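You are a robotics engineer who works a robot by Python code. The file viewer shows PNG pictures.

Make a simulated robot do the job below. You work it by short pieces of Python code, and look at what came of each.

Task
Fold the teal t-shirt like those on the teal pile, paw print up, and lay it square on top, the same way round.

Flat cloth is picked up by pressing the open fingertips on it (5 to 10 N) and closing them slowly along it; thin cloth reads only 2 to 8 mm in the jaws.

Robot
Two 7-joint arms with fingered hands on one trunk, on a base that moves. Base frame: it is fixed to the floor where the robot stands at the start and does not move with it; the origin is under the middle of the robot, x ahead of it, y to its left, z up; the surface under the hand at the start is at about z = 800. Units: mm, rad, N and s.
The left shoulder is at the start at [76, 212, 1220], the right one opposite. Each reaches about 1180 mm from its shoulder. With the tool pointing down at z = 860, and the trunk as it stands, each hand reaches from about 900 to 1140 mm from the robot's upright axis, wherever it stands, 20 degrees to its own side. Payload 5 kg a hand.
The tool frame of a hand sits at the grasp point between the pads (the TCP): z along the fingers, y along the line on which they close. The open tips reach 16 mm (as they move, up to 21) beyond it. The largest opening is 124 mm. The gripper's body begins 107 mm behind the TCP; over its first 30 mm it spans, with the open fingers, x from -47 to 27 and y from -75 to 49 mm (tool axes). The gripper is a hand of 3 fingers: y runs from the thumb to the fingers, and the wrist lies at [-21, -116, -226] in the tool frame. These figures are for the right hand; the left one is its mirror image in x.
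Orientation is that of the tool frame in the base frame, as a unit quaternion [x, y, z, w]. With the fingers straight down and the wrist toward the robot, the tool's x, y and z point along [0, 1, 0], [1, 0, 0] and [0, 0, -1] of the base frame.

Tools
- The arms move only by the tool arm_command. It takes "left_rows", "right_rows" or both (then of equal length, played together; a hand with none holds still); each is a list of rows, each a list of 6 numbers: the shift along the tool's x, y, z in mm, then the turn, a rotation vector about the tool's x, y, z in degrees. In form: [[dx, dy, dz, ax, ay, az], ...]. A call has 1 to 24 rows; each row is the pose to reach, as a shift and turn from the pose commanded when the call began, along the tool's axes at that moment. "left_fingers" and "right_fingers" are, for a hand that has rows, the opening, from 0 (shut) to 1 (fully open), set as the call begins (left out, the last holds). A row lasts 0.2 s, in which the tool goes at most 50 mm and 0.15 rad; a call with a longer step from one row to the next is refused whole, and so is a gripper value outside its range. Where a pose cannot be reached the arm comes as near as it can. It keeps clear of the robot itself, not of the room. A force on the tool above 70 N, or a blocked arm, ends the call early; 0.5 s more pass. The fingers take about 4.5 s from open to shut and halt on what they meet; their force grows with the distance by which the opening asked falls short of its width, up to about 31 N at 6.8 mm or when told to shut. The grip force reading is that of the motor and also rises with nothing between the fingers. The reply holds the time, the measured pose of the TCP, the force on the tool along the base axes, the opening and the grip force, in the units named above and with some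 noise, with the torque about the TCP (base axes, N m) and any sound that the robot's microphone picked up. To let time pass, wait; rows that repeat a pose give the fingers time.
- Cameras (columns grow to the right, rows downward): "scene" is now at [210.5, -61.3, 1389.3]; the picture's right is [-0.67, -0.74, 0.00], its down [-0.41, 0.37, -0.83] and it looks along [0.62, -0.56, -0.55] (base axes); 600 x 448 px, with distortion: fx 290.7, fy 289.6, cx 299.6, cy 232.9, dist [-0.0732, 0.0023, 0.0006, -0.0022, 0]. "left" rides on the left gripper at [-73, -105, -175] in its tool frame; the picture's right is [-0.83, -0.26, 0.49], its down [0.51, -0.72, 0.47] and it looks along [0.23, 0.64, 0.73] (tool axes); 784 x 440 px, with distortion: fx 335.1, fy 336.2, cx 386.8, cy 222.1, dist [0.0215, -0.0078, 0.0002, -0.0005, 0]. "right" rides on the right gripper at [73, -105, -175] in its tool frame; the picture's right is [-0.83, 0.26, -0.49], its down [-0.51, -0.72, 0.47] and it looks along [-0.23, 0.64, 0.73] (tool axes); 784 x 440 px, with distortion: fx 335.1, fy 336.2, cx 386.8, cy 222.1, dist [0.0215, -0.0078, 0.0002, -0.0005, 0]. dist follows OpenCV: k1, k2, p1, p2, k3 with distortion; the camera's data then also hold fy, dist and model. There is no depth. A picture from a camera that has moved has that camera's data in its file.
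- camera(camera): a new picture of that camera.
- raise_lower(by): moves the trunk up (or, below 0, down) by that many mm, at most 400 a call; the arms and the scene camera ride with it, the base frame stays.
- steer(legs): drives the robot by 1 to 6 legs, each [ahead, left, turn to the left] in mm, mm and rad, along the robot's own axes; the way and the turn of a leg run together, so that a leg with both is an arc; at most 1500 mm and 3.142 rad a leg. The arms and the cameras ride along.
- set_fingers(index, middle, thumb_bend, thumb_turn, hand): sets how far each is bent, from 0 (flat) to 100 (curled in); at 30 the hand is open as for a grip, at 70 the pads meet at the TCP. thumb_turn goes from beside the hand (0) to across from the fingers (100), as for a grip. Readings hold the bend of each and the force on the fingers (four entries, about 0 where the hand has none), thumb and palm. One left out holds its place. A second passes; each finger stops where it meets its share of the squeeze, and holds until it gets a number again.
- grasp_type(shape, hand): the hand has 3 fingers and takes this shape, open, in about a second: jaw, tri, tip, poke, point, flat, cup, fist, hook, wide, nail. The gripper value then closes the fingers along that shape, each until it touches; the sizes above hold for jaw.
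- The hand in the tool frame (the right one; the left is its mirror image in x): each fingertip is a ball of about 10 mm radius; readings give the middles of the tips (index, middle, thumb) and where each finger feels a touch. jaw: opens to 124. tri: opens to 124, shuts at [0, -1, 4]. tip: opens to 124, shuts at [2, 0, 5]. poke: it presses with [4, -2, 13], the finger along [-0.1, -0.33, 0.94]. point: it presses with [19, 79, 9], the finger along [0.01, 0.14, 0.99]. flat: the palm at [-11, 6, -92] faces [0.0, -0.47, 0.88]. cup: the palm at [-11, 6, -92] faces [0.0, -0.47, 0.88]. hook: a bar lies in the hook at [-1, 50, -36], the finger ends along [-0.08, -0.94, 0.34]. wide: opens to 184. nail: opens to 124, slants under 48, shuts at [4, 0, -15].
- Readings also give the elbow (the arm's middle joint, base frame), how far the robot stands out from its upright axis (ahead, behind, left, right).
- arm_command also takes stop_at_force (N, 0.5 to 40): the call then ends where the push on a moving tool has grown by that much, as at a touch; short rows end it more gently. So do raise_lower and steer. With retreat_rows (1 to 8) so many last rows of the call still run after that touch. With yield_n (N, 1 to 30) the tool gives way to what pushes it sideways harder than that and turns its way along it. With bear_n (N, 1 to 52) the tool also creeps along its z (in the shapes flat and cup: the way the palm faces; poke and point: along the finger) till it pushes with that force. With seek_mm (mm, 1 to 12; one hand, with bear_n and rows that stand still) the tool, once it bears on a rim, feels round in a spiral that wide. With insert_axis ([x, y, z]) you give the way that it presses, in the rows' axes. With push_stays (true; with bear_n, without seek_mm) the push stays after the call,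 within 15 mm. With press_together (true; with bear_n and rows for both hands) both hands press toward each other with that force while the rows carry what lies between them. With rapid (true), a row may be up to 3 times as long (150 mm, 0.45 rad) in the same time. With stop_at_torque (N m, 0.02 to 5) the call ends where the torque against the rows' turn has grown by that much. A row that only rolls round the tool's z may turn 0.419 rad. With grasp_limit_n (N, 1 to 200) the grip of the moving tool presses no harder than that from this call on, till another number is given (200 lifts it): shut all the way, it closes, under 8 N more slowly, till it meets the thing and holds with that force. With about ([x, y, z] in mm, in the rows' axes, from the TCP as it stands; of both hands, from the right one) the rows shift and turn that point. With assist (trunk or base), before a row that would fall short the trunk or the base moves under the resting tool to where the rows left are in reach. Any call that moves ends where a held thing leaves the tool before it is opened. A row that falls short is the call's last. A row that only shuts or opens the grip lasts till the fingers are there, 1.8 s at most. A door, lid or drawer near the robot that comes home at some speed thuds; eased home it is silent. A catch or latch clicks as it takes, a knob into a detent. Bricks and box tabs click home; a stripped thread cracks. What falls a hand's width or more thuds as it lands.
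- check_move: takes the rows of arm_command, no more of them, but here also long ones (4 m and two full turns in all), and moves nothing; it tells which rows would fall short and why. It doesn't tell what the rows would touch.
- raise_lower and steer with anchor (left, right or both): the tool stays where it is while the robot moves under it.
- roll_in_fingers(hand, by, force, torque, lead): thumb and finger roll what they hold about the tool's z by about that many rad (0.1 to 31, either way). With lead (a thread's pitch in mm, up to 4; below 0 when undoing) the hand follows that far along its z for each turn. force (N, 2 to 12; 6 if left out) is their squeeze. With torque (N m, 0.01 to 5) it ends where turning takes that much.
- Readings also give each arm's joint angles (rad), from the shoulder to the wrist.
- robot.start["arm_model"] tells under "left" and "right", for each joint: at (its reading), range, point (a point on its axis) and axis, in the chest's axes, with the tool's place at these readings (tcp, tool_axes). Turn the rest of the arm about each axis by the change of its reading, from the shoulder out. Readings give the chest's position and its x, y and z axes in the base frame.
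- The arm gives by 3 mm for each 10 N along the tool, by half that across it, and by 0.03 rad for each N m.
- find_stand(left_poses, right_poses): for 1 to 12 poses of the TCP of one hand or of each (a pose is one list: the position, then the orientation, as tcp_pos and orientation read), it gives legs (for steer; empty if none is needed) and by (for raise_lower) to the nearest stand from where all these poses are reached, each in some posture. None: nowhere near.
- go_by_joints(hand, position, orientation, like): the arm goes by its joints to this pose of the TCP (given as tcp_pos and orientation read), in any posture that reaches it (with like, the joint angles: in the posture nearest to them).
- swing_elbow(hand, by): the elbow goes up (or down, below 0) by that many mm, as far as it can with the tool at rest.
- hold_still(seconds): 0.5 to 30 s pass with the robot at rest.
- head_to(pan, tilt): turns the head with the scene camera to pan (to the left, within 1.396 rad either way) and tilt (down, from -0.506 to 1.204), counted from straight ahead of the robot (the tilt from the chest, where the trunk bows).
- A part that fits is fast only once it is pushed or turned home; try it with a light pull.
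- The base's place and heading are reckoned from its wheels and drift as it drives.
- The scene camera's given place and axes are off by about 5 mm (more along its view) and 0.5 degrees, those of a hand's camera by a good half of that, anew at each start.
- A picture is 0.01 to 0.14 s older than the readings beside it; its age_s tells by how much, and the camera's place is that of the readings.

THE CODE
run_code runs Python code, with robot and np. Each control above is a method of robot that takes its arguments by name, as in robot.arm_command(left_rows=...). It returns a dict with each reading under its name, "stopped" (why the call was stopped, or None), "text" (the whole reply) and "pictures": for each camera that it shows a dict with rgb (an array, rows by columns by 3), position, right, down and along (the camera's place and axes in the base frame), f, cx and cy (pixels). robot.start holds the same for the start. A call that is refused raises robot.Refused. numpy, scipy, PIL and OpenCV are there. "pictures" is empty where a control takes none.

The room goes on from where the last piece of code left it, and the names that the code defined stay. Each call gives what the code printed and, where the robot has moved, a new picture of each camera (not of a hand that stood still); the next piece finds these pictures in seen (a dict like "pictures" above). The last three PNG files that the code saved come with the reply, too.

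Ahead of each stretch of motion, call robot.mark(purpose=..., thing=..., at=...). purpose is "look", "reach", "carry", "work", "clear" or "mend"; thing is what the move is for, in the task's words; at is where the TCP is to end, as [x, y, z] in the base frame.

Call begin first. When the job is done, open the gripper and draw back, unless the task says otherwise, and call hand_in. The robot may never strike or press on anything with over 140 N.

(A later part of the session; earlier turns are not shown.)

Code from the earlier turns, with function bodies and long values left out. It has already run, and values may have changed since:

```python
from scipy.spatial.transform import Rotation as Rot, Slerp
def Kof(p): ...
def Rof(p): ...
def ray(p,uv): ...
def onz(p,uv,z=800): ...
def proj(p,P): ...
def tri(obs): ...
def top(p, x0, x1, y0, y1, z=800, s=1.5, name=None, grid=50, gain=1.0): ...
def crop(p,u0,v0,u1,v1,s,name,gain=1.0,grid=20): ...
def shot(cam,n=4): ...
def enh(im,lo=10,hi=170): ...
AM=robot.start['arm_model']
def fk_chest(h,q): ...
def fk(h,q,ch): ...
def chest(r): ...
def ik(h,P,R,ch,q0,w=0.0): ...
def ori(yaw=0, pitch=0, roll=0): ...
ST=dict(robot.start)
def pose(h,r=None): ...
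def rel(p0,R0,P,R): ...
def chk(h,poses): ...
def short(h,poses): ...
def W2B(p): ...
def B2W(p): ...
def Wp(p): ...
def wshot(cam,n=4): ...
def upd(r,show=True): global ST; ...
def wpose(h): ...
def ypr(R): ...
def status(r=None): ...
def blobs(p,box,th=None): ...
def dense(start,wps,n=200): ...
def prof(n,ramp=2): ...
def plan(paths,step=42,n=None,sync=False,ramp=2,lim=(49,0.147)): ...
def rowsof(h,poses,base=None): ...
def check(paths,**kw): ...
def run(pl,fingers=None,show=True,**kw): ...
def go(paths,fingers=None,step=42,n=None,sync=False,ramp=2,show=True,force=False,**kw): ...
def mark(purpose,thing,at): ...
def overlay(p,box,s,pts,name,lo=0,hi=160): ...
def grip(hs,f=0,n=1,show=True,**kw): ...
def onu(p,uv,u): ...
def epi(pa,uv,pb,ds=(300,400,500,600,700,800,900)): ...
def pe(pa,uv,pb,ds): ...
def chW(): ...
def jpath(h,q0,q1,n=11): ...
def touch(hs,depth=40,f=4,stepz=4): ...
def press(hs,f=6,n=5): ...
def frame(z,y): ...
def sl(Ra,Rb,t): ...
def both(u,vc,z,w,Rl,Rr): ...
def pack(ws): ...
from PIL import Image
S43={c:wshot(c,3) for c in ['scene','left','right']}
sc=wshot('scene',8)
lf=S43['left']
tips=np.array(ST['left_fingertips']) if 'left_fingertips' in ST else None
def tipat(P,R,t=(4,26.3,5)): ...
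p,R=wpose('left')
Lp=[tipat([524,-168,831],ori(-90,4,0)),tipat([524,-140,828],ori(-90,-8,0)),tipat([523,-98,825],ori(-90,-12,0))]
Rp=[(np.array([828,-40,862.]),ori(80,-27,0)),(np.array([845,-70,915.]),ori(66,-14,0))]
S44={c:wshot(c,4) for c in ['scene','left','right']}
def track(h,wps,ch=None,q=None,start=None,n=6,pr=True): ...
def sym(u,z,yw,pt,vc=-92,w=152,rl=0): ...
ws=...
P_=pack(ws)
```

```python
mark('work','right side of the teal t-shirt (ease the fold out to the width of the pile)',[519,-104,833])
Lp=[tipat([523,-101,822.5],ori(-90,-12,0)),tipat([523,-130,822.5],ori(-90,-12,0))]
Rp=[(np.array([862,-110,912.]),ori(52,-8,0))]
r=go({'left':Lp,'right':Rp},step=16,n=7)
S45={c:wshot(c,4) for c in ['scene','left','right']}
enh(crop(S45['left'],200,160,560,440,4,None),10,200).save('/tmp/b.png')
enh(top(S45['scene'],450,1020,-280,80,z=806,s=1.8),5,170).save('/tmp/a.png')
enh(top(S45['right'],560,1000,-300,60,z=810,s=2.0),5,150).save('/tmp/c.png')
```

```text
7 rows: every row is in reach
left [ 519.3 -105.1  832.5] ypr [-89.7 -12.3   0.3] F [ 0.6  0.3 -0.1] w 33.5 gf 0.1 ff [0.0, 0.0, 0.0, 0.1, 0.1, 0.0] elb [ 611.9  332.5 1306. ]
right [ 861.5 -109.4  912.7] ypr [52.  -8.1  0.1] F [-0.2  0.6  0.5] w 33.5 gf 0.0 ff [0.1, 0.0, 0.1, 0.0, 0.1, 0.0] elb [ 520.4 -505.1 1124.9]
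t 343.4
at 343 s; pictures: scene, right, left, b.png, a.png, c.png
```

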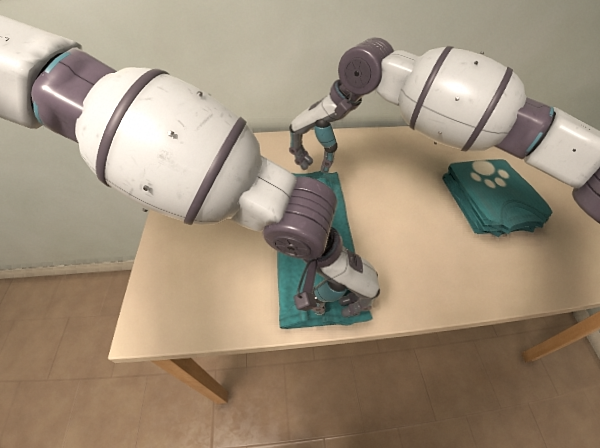

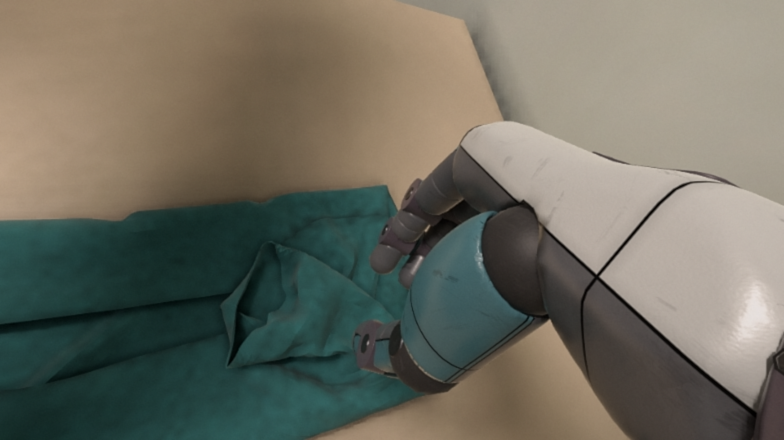

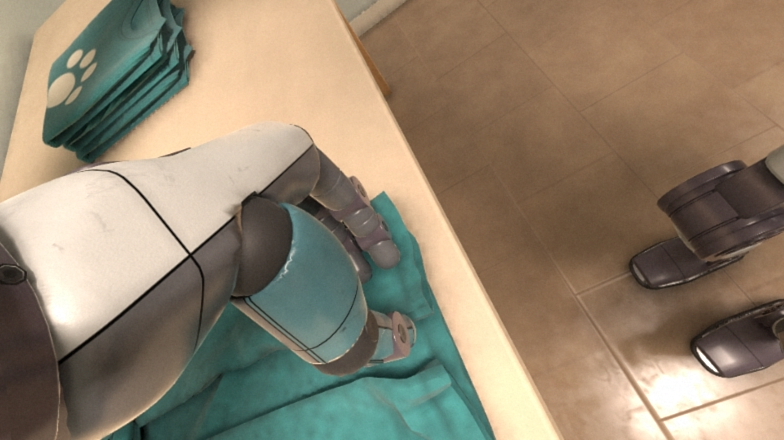

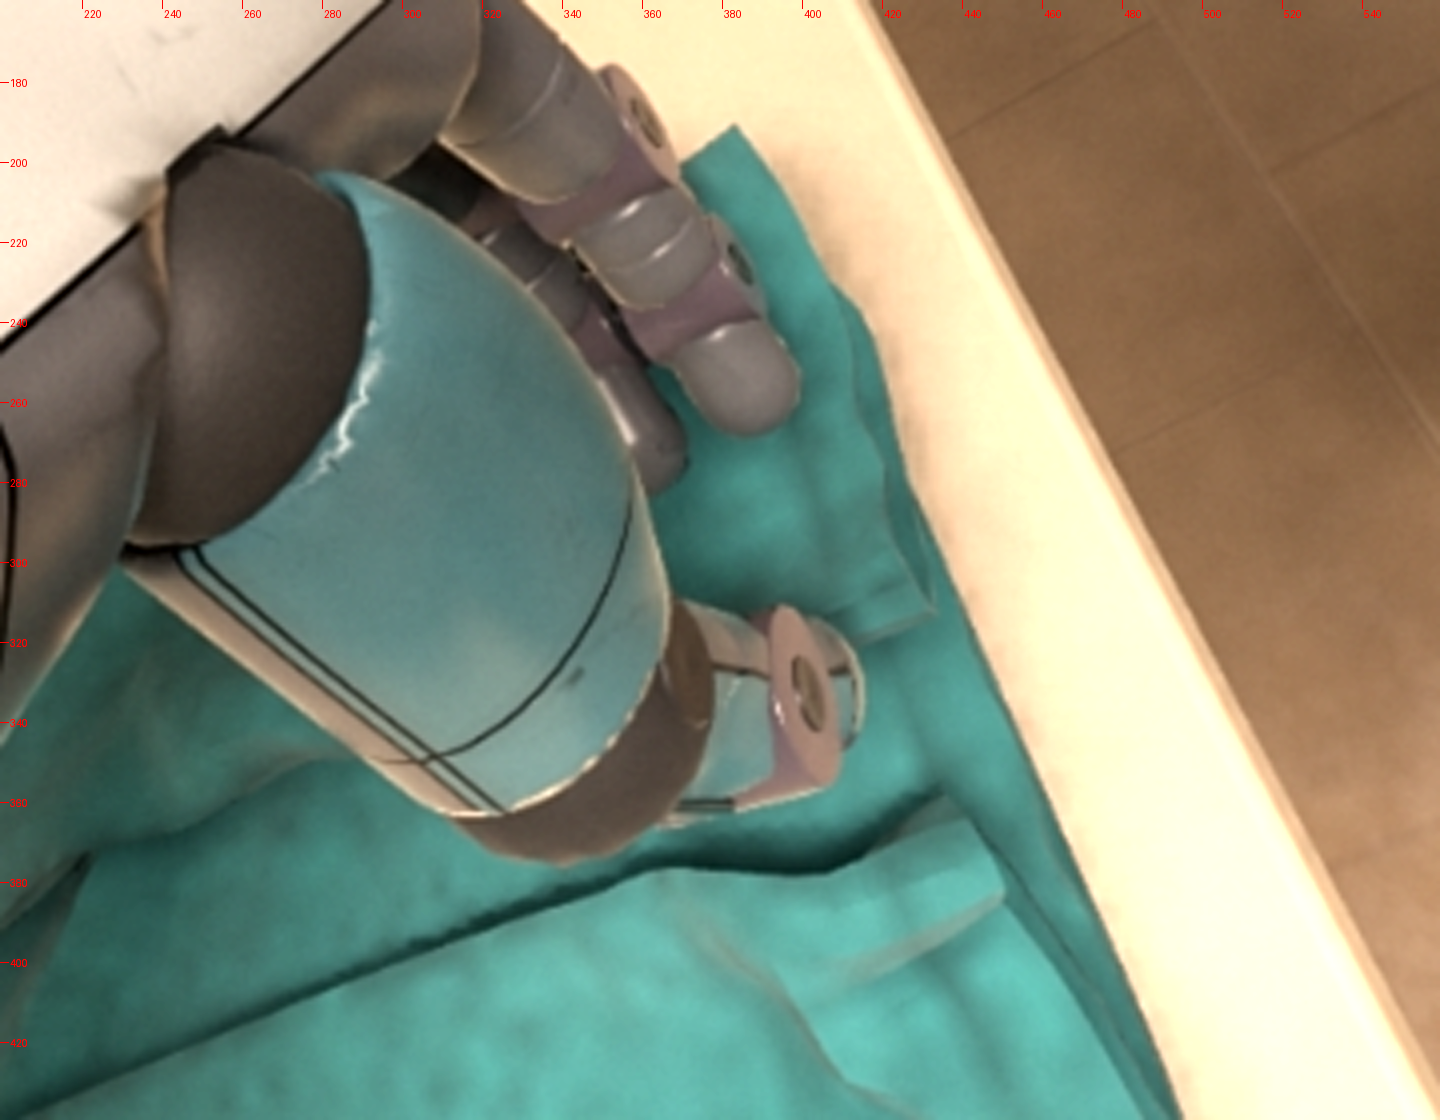

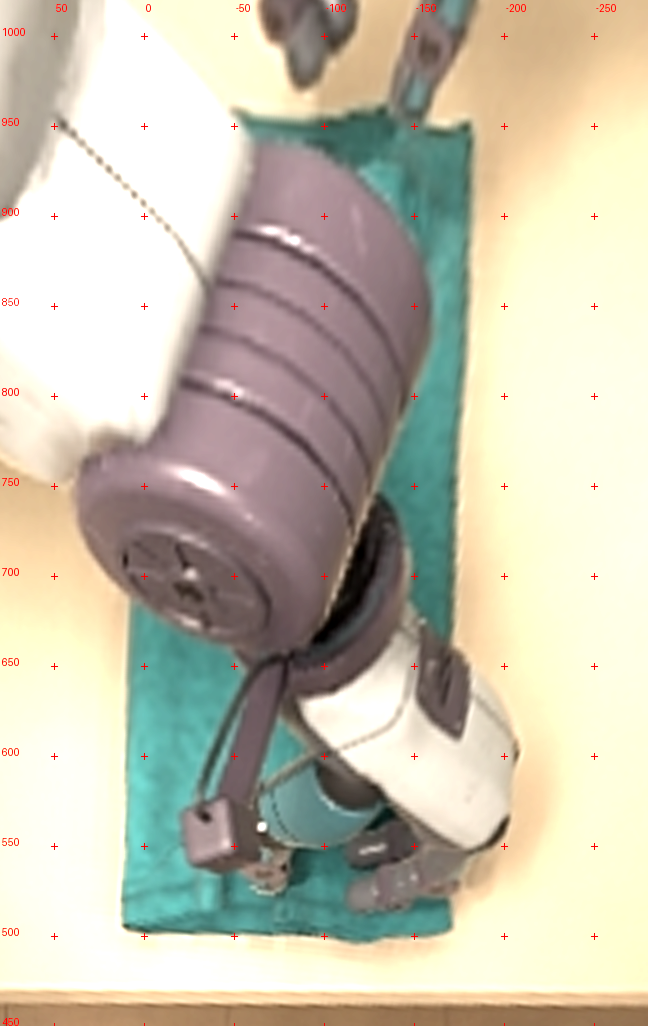

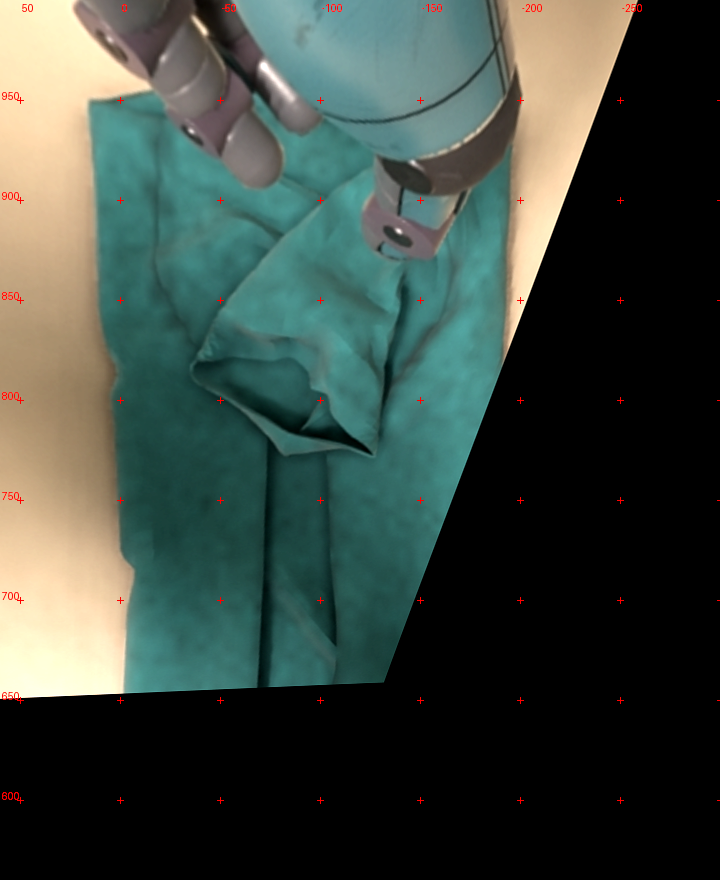

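```python
a,b,c=S43['right'],S44['right'],S45['right']
ims=[enh(crop(a,230,240,430,440,4,None),5,140),enh(crop(b,220,240,420,440,4,None),5,140),enh(crop(c,200,220,400,420,4,None),5,140)]
W_=Image.new('RGB',(2400,800))
for i,im in enumerate(ims): W_.paste(im,(800*i,0))
W_.save('/tmp/a.png')
print('underarm',tri([(a,(251,396)),(b,(246.5,382)),(c,(226,367))]))
print('top',tri([(a,(368,272)),(b,(310,266)),(c,(269,241))]))
print('kink',tri([(a,(281,322)),(b,(254,320)),(c,(221,303))]))
```

```text
underarm (array([ 771. , -126.7,  841.5]), [0.6716282594582819, 0.6736853203403464, 1.149778918491024])
top (array([810.9, -41.8, 829.4]), [0.12234367070322863, 0.5209917774660676, 0.4762924103087155])
kink (array([771.3, -85.7, 838.8]), [0.20246441891201403, 0.396795620913331, 0.28487966447638097])
at 343 s; pictures: none, as the robot has not moved
```

```python
mark('mend','right sleeve of the teal t-shirt',[820,-51,833])
Lp=[(np.array([524,-100,865.]),ori(-86,-10,0)),(np.array([620,10,915.]),ori(-62,-3,0)),(np.array([770,120,915.]),ori(-35,0,0))]
Rp=[(np.array([835,-70,895.]),ori(55,-12,0)),(np.array([820,-51,862.]),ori(55,-15,0))]
r=go({'left':Lp,'right':Rp},fingers={'left':0.42,'right':0.36},step=36)
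S46={c:wshot(c,4) for c in ['scene','left','right']}
enh(crop(S46['right'],220,200,520,440,4,None),5,150).save('/tmp/b.png')
enh(top(S46['scene'],450,1020,-280,80,z=806,s=1.8),5,170).save('/tmp/a.png')
enh(top(S46['left'],560,1000,-300,60,z=810,s=2.0),5,170).save('/tmp/c.png')
print(ST['right_fingertips'])
```

```text
13 rows: every row is in reach
left [770.8 119.4 914. ] ypr [-35.1  -0.2  -0.2] F [0.4 0.5 0.2] w 51.1 gf 0.1 ff [0.0, 0.0, 0.0, 0.0, 0.1, 0.0] elb [ 479.   558.1 1303. ]
right [820.9 -52.1 862.7] ypr [ 55.  -15.1   0.2] F [-0.3  1.1  1. ] w 44.3 gf 0.0 ff [0.1, 0.1, 0.0, 0.0, 0.0, 0.0] elb [ 546.  -464.3 1112.1]
t 346.7
[[7.8, 31.9, 4.7], [-16.1, 31.3, 4.0], [0.2, -32.6, 3.4]]
at 347 s; pictures: scene, right, left, b.png, a.png, c.png
```

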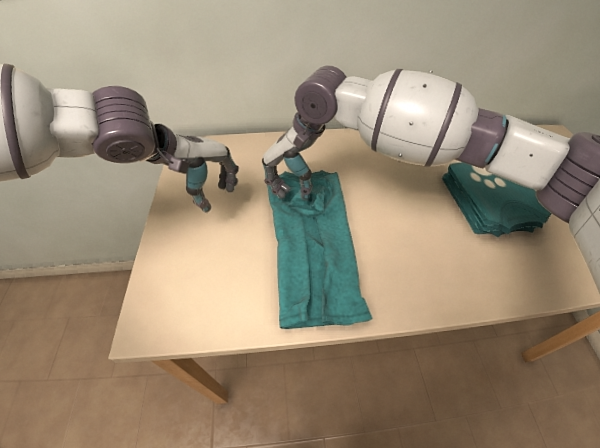

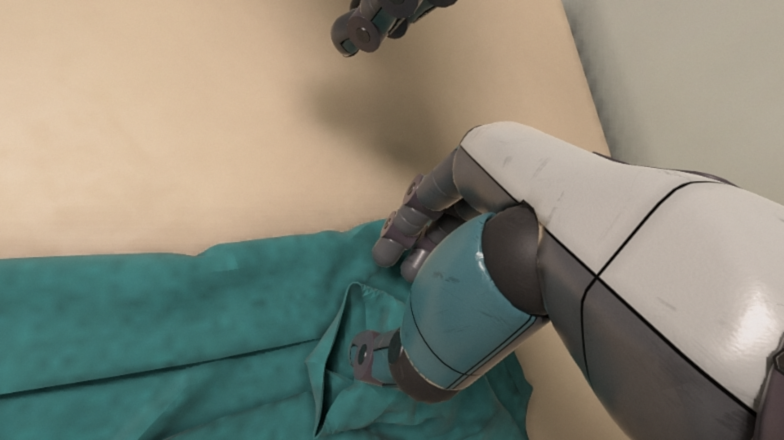

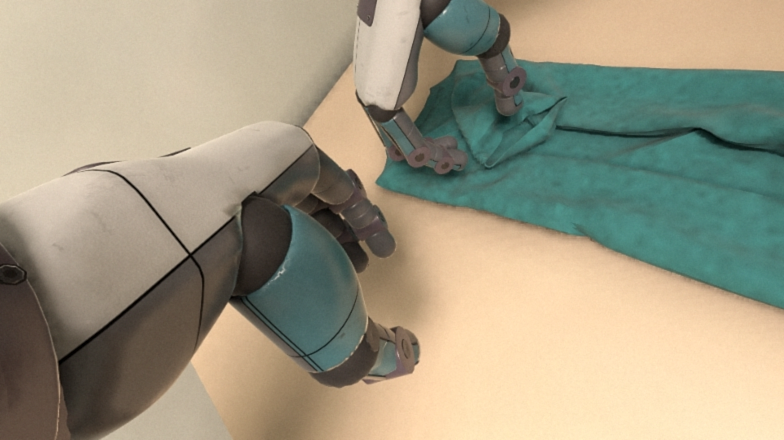

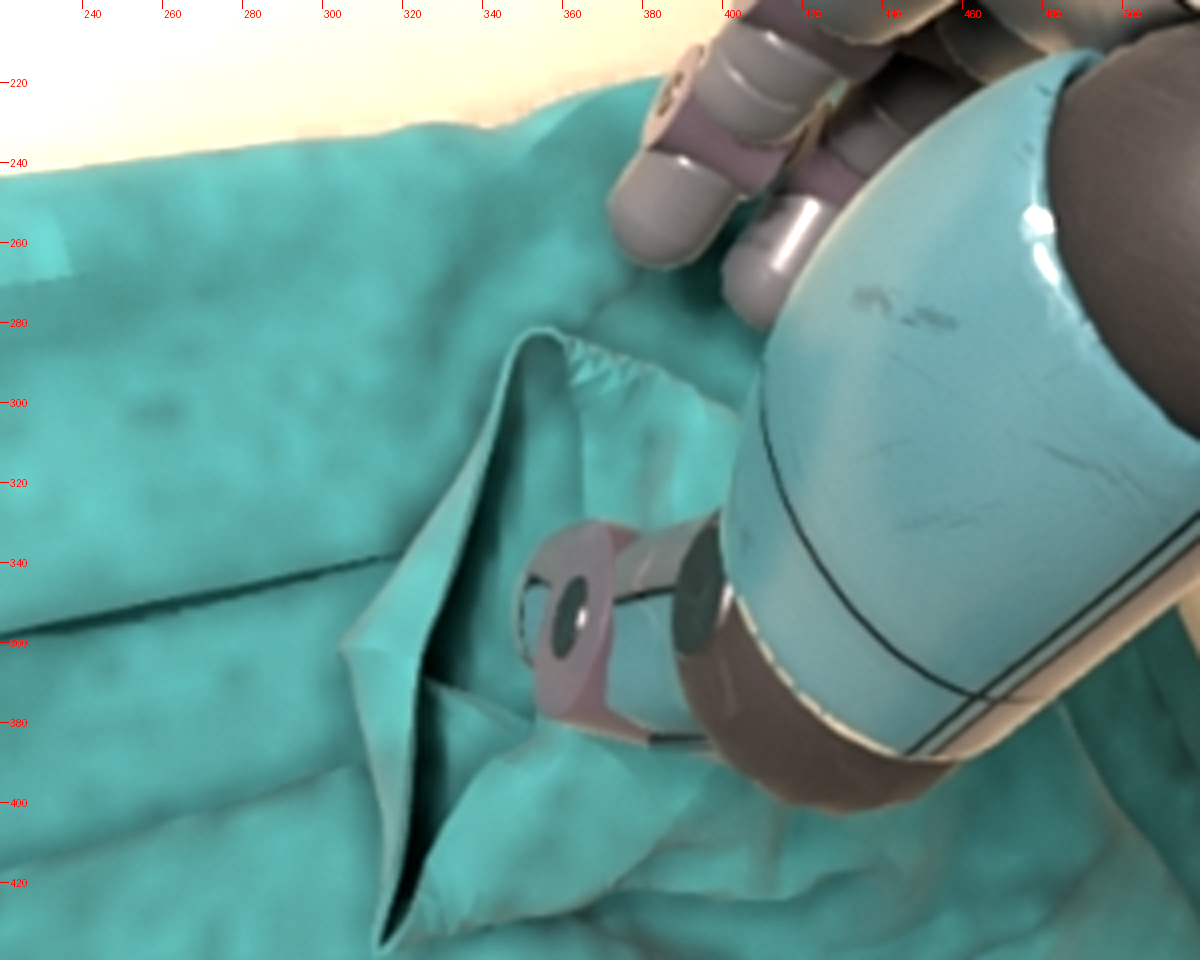

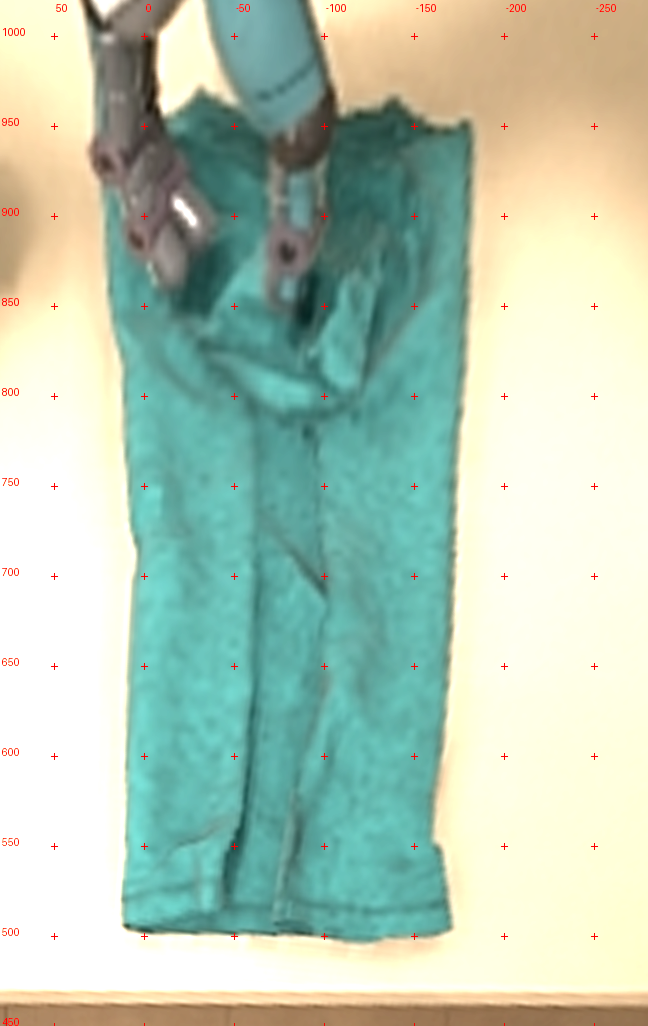

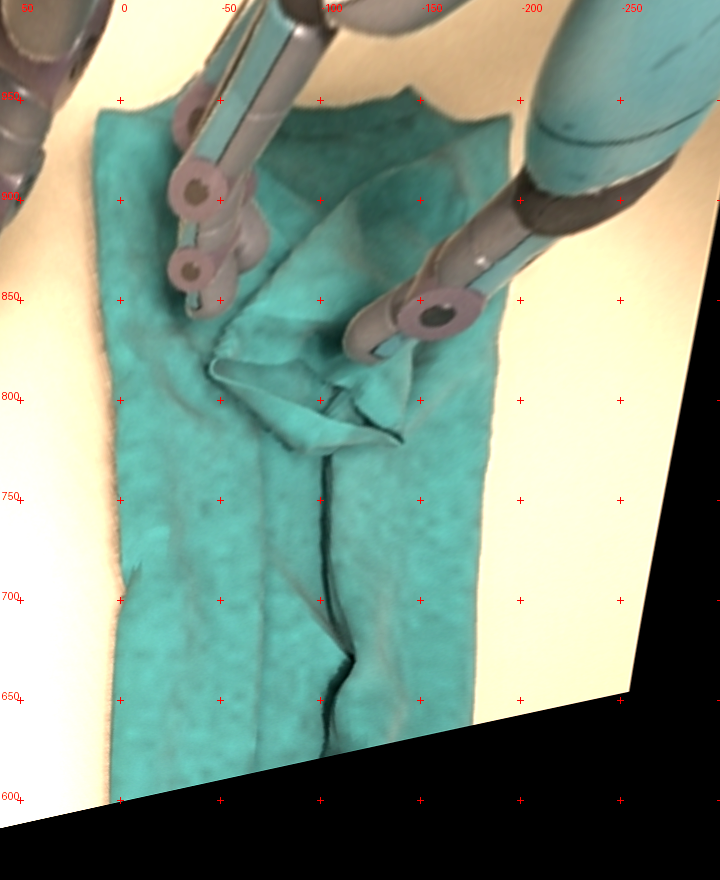

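```python
l,rr=S46['left'],S46['right']
enh(crop(l,420,50,620,200,6,None,grid=10),5,150).save('/tmp/a.png')
print('top',tri([(rr,(354,282)),(l,(487,167))]), tri([(rr,(354,282)),(S45['right'],(269,241))]))
print('under',tri([(rr,(315,437)),(l,(567,97))]))
print('kink',tri([(rr,(304,361)),(l,(555,133))]))
print('L corner',tri([(S45['right'],(386,185)),(l,(377,181))]))
p,R=wpose('right')
for t in ST['right_fingertips']:
    P=p+R@np.array(t); print(P.round(1),proj(l,P[None]).round(1))
```

```text
top (array([813.2, -40.6, 816.2]), [1.3365938959045502, 1.3365938959049342]) (array([811.8, -40.5, 825.3]), [0.44705088296811846, 0.4470508829682393])
under (array([ 773.1, -132. ,  819.4]), [0.4703338915880226, 0.4703338915879749])
kink (array([768.3, -87.5, 820. ]), [3.3590551887702365, 3.3590551887702333])
L corner (array([941.8,  10.3, 815.4]), [3.529545758958583, 3.5295457589585144])
[831.5 -23.4 849.9] [[450.8 157. ]]
[850.8 -37.4 850.6] [[441.7 142.1]]
[802.2 -78.4 867.9] [[501. 101.]]
at 347 s; pictures: a.png
```

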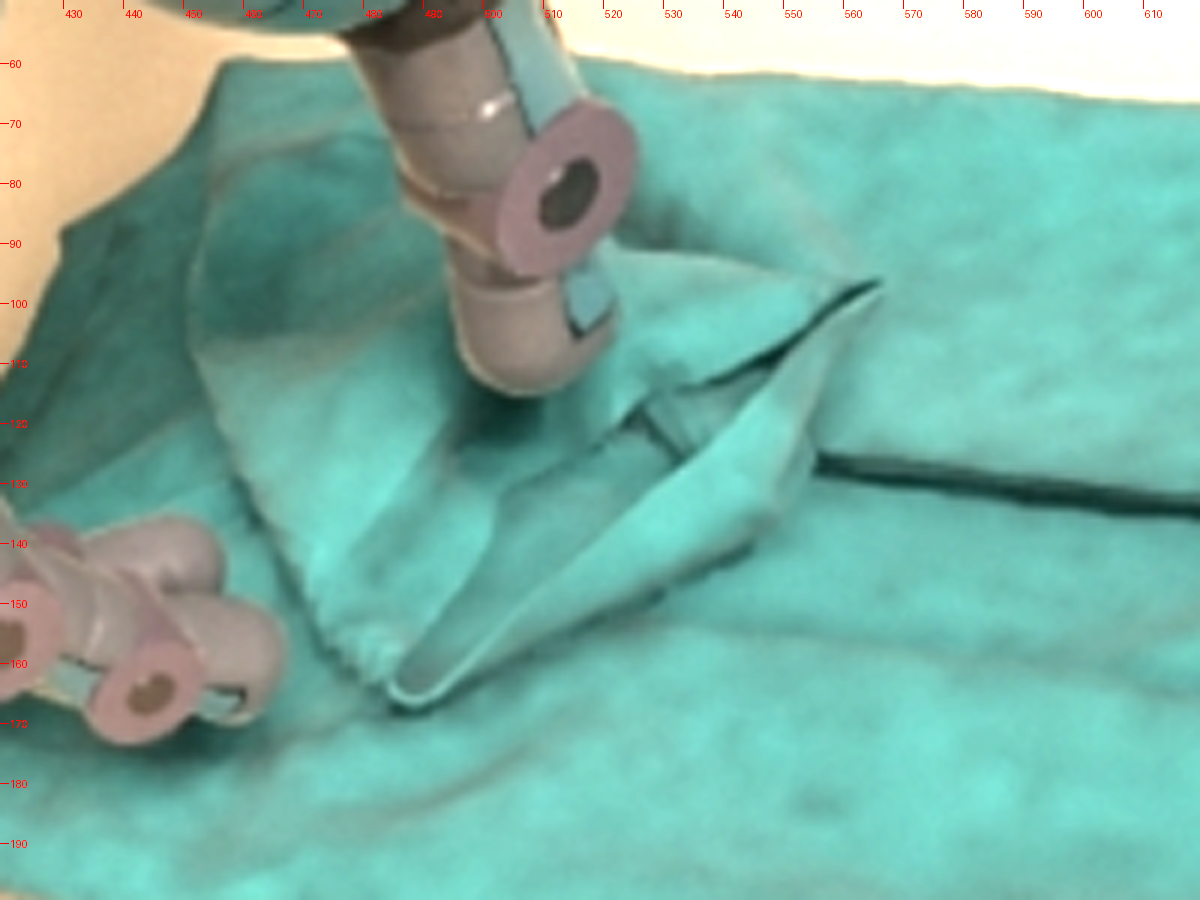

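```python
d=np.array([-5,-3])
for nm,ptsr,pl_ in [('under',[(251,396),(246.5,382),(226,367),(315,437)],(566.5,96.5)),('top',[(368,272),(310,266),(269,241),(354,281.5)],(488,167)),('kink',[(281,322),(254,320),(221,303),(304,361)],(549,135))]:
    vs=[S43['right'],S44['right'],S45['right'],rr]
    print(nm,'right only',tri(list(zip(vs[1:],ptsr[1:])))[0],'with left',tri([(rr,ptsr[3]),(l,tuple(np.array(pl_)+d))]))
for v in (S43,S44,S45,S46): print(v['right']['position'])
# reference: a flat feature on the table in the same views (notch in left fold)
print('notch',tri([(S44['right'],(187,219)),(S45['right'],(122,220)),(rr,(196,256))]))
```

```text
under right only [ 771.  -127.1  834.2] with left (array([ 773.4, -128.1,  828.7]), [1.667683771660619, 1.6676837716605217])
top right only [811.8 -40.6 824.7] with left (array([813.2, -39.9, 822. ]), [0.6623346280817533, 0.6623346280815918])
kink right only [771.3 -84.9 829.4] with left (array([771.8, -85.2, 824.5]), [1.2205721203330897, 1.2205721203330995])
[ 753.7  -34.5 1042.9]
[ 752.5  -95.5 1108.6]
[ 755.2 -127.8 1101.1]
[ 729.6  -55.9 1059.6]
notch (array([714. ,  -8.4, 811.2]), [0.7295936536718445, 1.7962602210608134, 2.138039341153957])
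at 347 s; pictures: none, as the robot has not moved
```

```python
mark('reach','shoulders of the teal t-shirt',[912,-90,822])
Lp=[(np.array([850,45,900.]),ori(-27,0,0)),(np.array([903,-12,868.]),ori(-20,0,0))]
Rp=[(np.array([868,-125,882.]),ori(35,-6,0)),(np.array([903,-169,868.]),ori(20,0,0))]
r=go({'left':Lp,'right':Rp},fingers={'left':0.42,'right':0.42},step=30)
S47={c:wshot(c,4) for c in ['scene','left','right']}
a=enh(top(S47['left'],760,1020,-260,80,z=808,s=2.6),5,150); b=enh(top(S47['right'],760,1020,-260,80,z=808,s=2.6),5,130)
W_=Image.new('RGB',(a.width*2,a.height)); W_.paste(a,(0,0)); W_.paste(b,(a.width,0)); W_.save('/tmp/a.png')
enh(top(S47['scene'],450,1020,-280,80,z=806,s=1.8),5,170).save('/tmp/b.png')
```

```text
10 rows: every row is in reach
left [903.6 -12.2 868.5] ypr [-20.1   0.3  -0.2] F [ 0.6  0.2 -0.1] w 51.1 gf 0.0 ff [0.0, 0.0, 0.0, 0.0, 0.0, 0.1] elb [ 594.6  400.4 1266.1]
right [ 903.2 -169.1  867.6] ypr [20.1  0.   0.2] F [0.6 0.6 0.3] w 51.1 gf 0.1 ff [0.1, 0.0, 0.1, 0.1, 0.1, 0.0] elb [ 483.3 -537.6 1101. ]
t 349.1
at 349 s; pictures: scene, right, left, a.png, b.png
```

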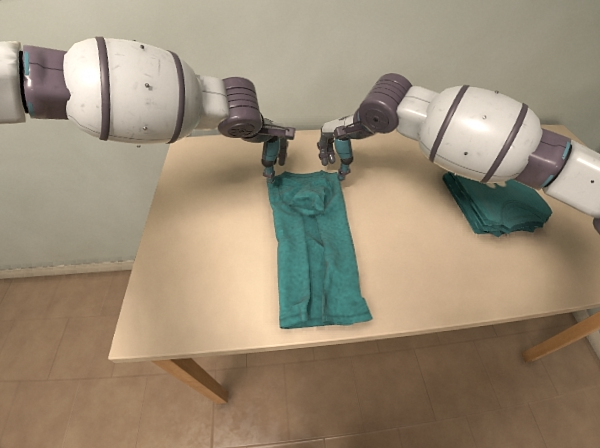

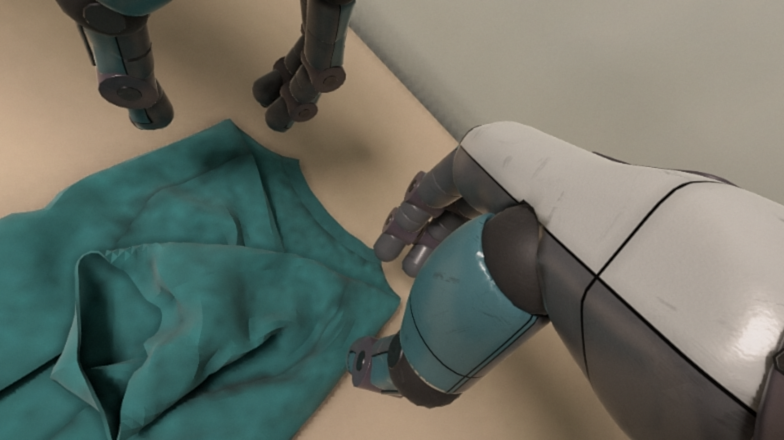

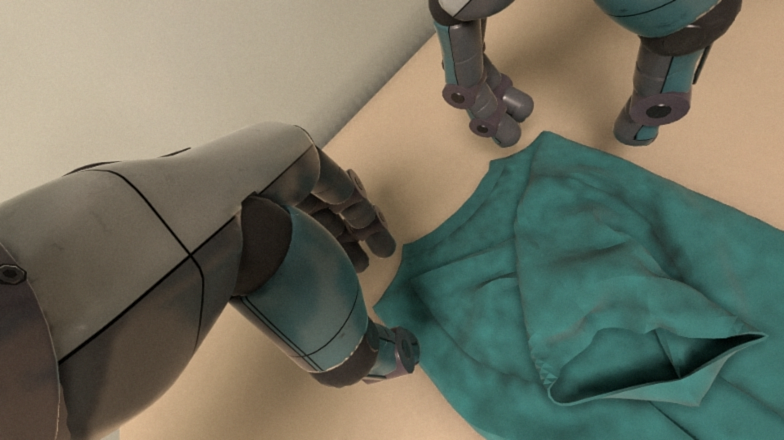

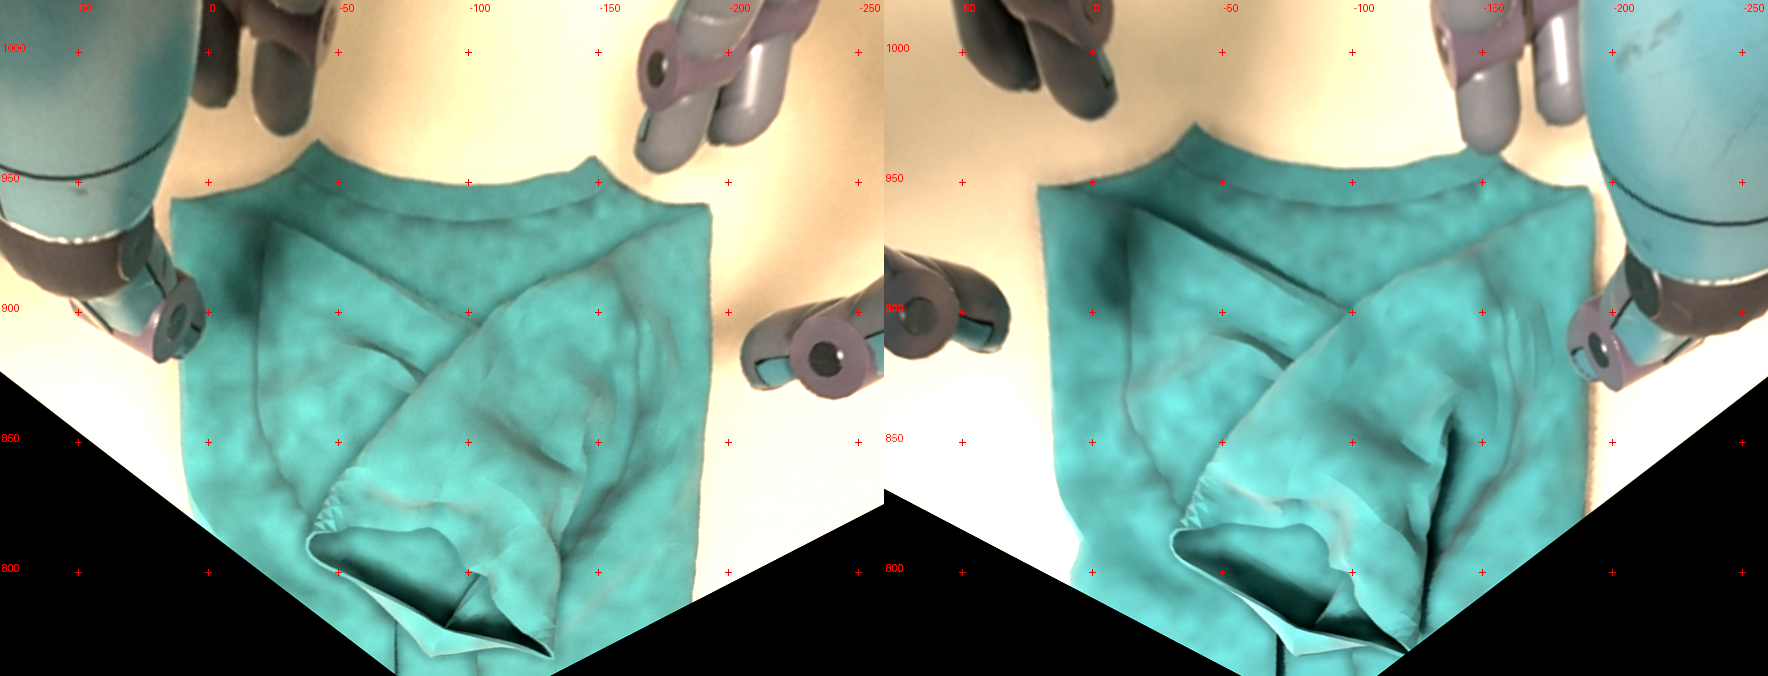

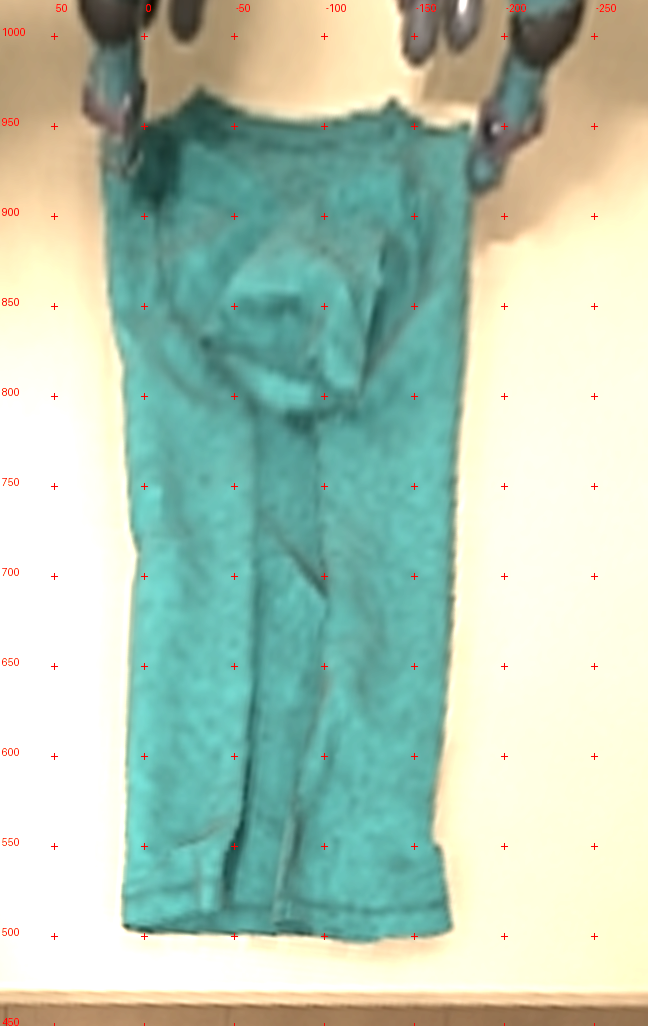

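```python
mark('reach','shoulders of the teal t-shirt',[905,-91,824])
r=go({'left':[(np.array([904,-16,836.]),ori(-20,0,0))],'right':[(np.array([908,-166,836.]),ori(20,0,0))]},fingers={'left':0.39,'right':0.39},step=14)
r=touch(['left','right'],depth=21,f=3,stepz=3)
r=press(['left','right'],6,6)
S48={c:wshot(c,3) for c in ['left','right']}
a=enh(crop(S48['left'],300,100,700,440,2,None),5,150); b=enh(crop(S48['right'],80,100,480,440,2,None),5,130)
W_=Image.new('RGB',(a.width*2,a.height)); W_.paste(a,(0,0)); W_.paste(b,(a.width,0)); W_.save('/tmp/a.png')
```

```text
5 rows: every row is in reach
left [903.4 -16.  835.5] ypr [-20.1  -0.3   0.2] F [ 0.4  0.4 -0.4] w 48.7 gf 0.1 ff [0.0, 0.0, 0.0, 0.0, 0.1, 0.1] elb [ 600.8  391.4 1247.1]
right [ 907.3 -165.6  836.7] ypr [20.2 -0.   0. ] F [0.3 0.9 0.9] w 49.0 gf 0.1 ff [0.1, 0.1, 0.0, 0.1, 0.0, 0.0] elb [ 485.4 -530.3 1086.9]
t 350.7
STOPPED: stopped in row 7 (left hand): the force on the tool changed by as much as was asked; the commanded pose now lies on the row's line, as far along as the tool got
left [903.1 -16.  821.5] ypr [-20.1  -0.6   0.2] F [0.1 0.7 1.2] w 48.7 gf 0.0 ff [0.0, 0.0, 0.1, 0.0, 0.0, 0.1] elb [ 602.4  389.4 1236.2]
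right [ 907.6 -165.8  823.3] ypr [20.2 -0.   0. ] F [0.4 0.1 1.2] w 47.7 gf 0.1 ff [0.1, 0.0, 0.0, 0.0, 0.0, 0.0] elb [ 485.3 -529.2 1082.9]
t 352.6
left [902.6 -16.  821. ] ypr [-20.1  -0.4   0.2] F [1.6 0.9 6.9] w 46.5 gf 0.0 ff [0.0, 0.0, 0.0, 0.1, 0.0, 0.1] elb [ 602.3  389.5 1233.9]
right [ 907.2 -165.6  822.3] ypr [20.2 -0.  -0.2] F [-0.1 -0.2  6.1] w 46.8 gf 0.0 ff [0.0, 0.1, 0.0, 0.0, 0.1, 0.0] elb [ 486.2 -528.3 1081.9]
t 354.5
at 354 s; pictures: scene, right, left, a.png
```

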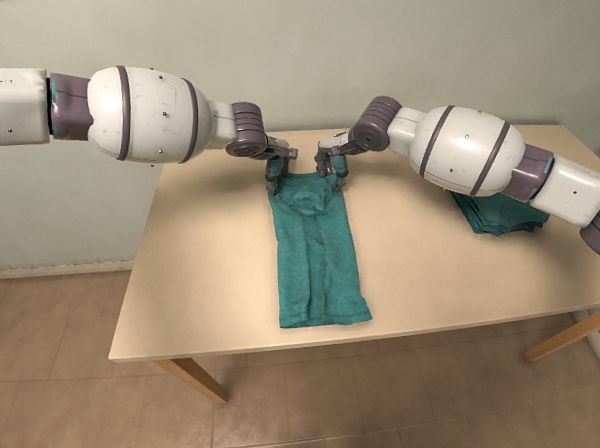

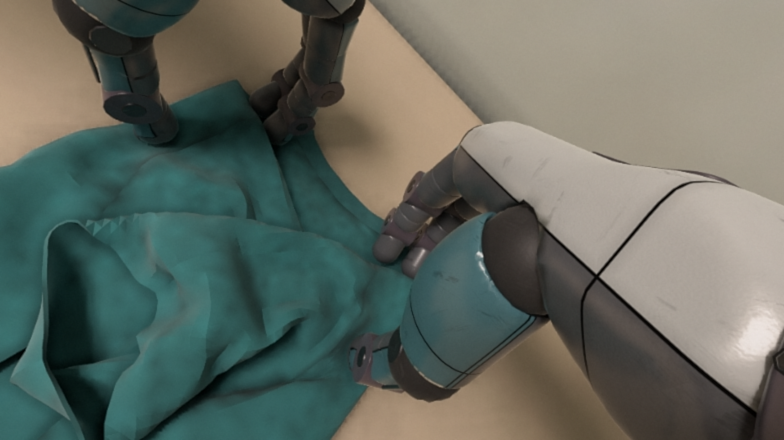

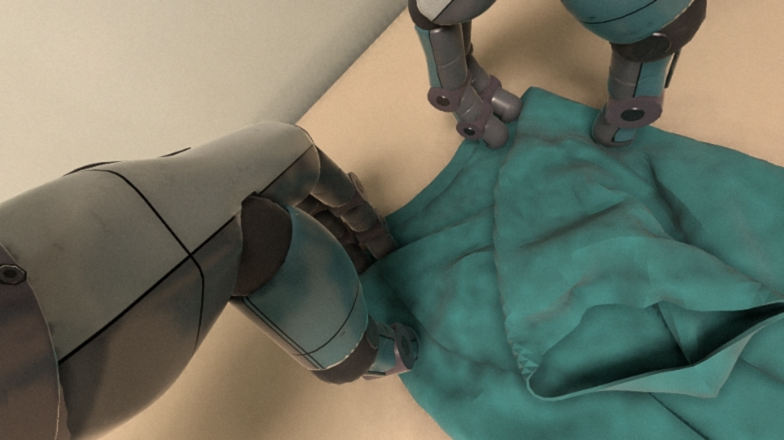

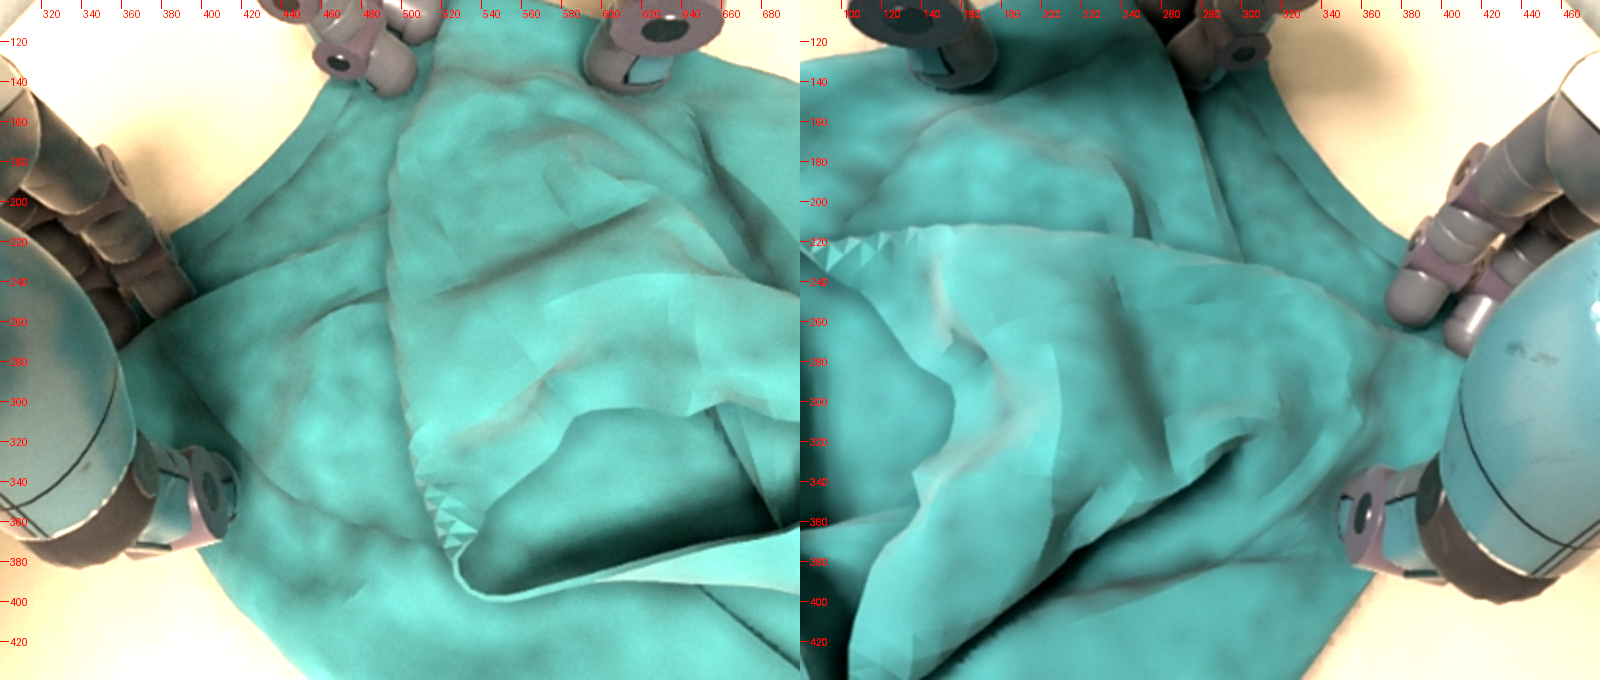

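```python
r=grip(['left','right'],0,n=10,bear_n=6)
print(ST['left_fingertips'],ST['right_fingertips'])
S49={c:wshot(c,3) for c in ['scene','left','right']}
a=enh(crop(S49['left'],300,60,700,400,2,None),5,150); b=enh(crop(S49['right'],80,60,480,400,2,None),5,130)
W_=Image.new('RGB',(a.width*2,a.height)); W_.paste(a,(0,0)); W_.paste(b,(a.width,0)); W_.save('/tmp/a.png')
enh(top(S49['scene'],450,1020,-280,80,z=806,s=1.8),5,170).save('/tmp/b.png')
```

```text
left [902.5 -17.1 820.7] ypr [-20.1  -0.5   0.1] F [-0.2 -0.   6.4] w 0.0 gf 31.2 ff [0.0, 0.1, 0.1, 0.0, 0.0, 0.1] elb [ 602.3  389.5 1233.9]
right [ 907.2 -165.2  822.6] ypr [19.8  0.4 -0.3] F [1.7 1.4 6.7] w 0.0 gf 31.0 ff [0.0, 0.0, 0.0, 0.0, 0.0, 0.0] elb [ 485.5 -529.3 1081.1]
t 359.1
[[-9.5, 5.0, 4.5], [17.9, -0.4, 3.7], [-1.0, -14.9, 3.1]] [[9.7, 4.1, 5.5], [-13.5, 3.0, 6.4], [-0.4, -16.2, 3.3]]
at 360 s; pictures: scene, right, left, a.png, b.png
```

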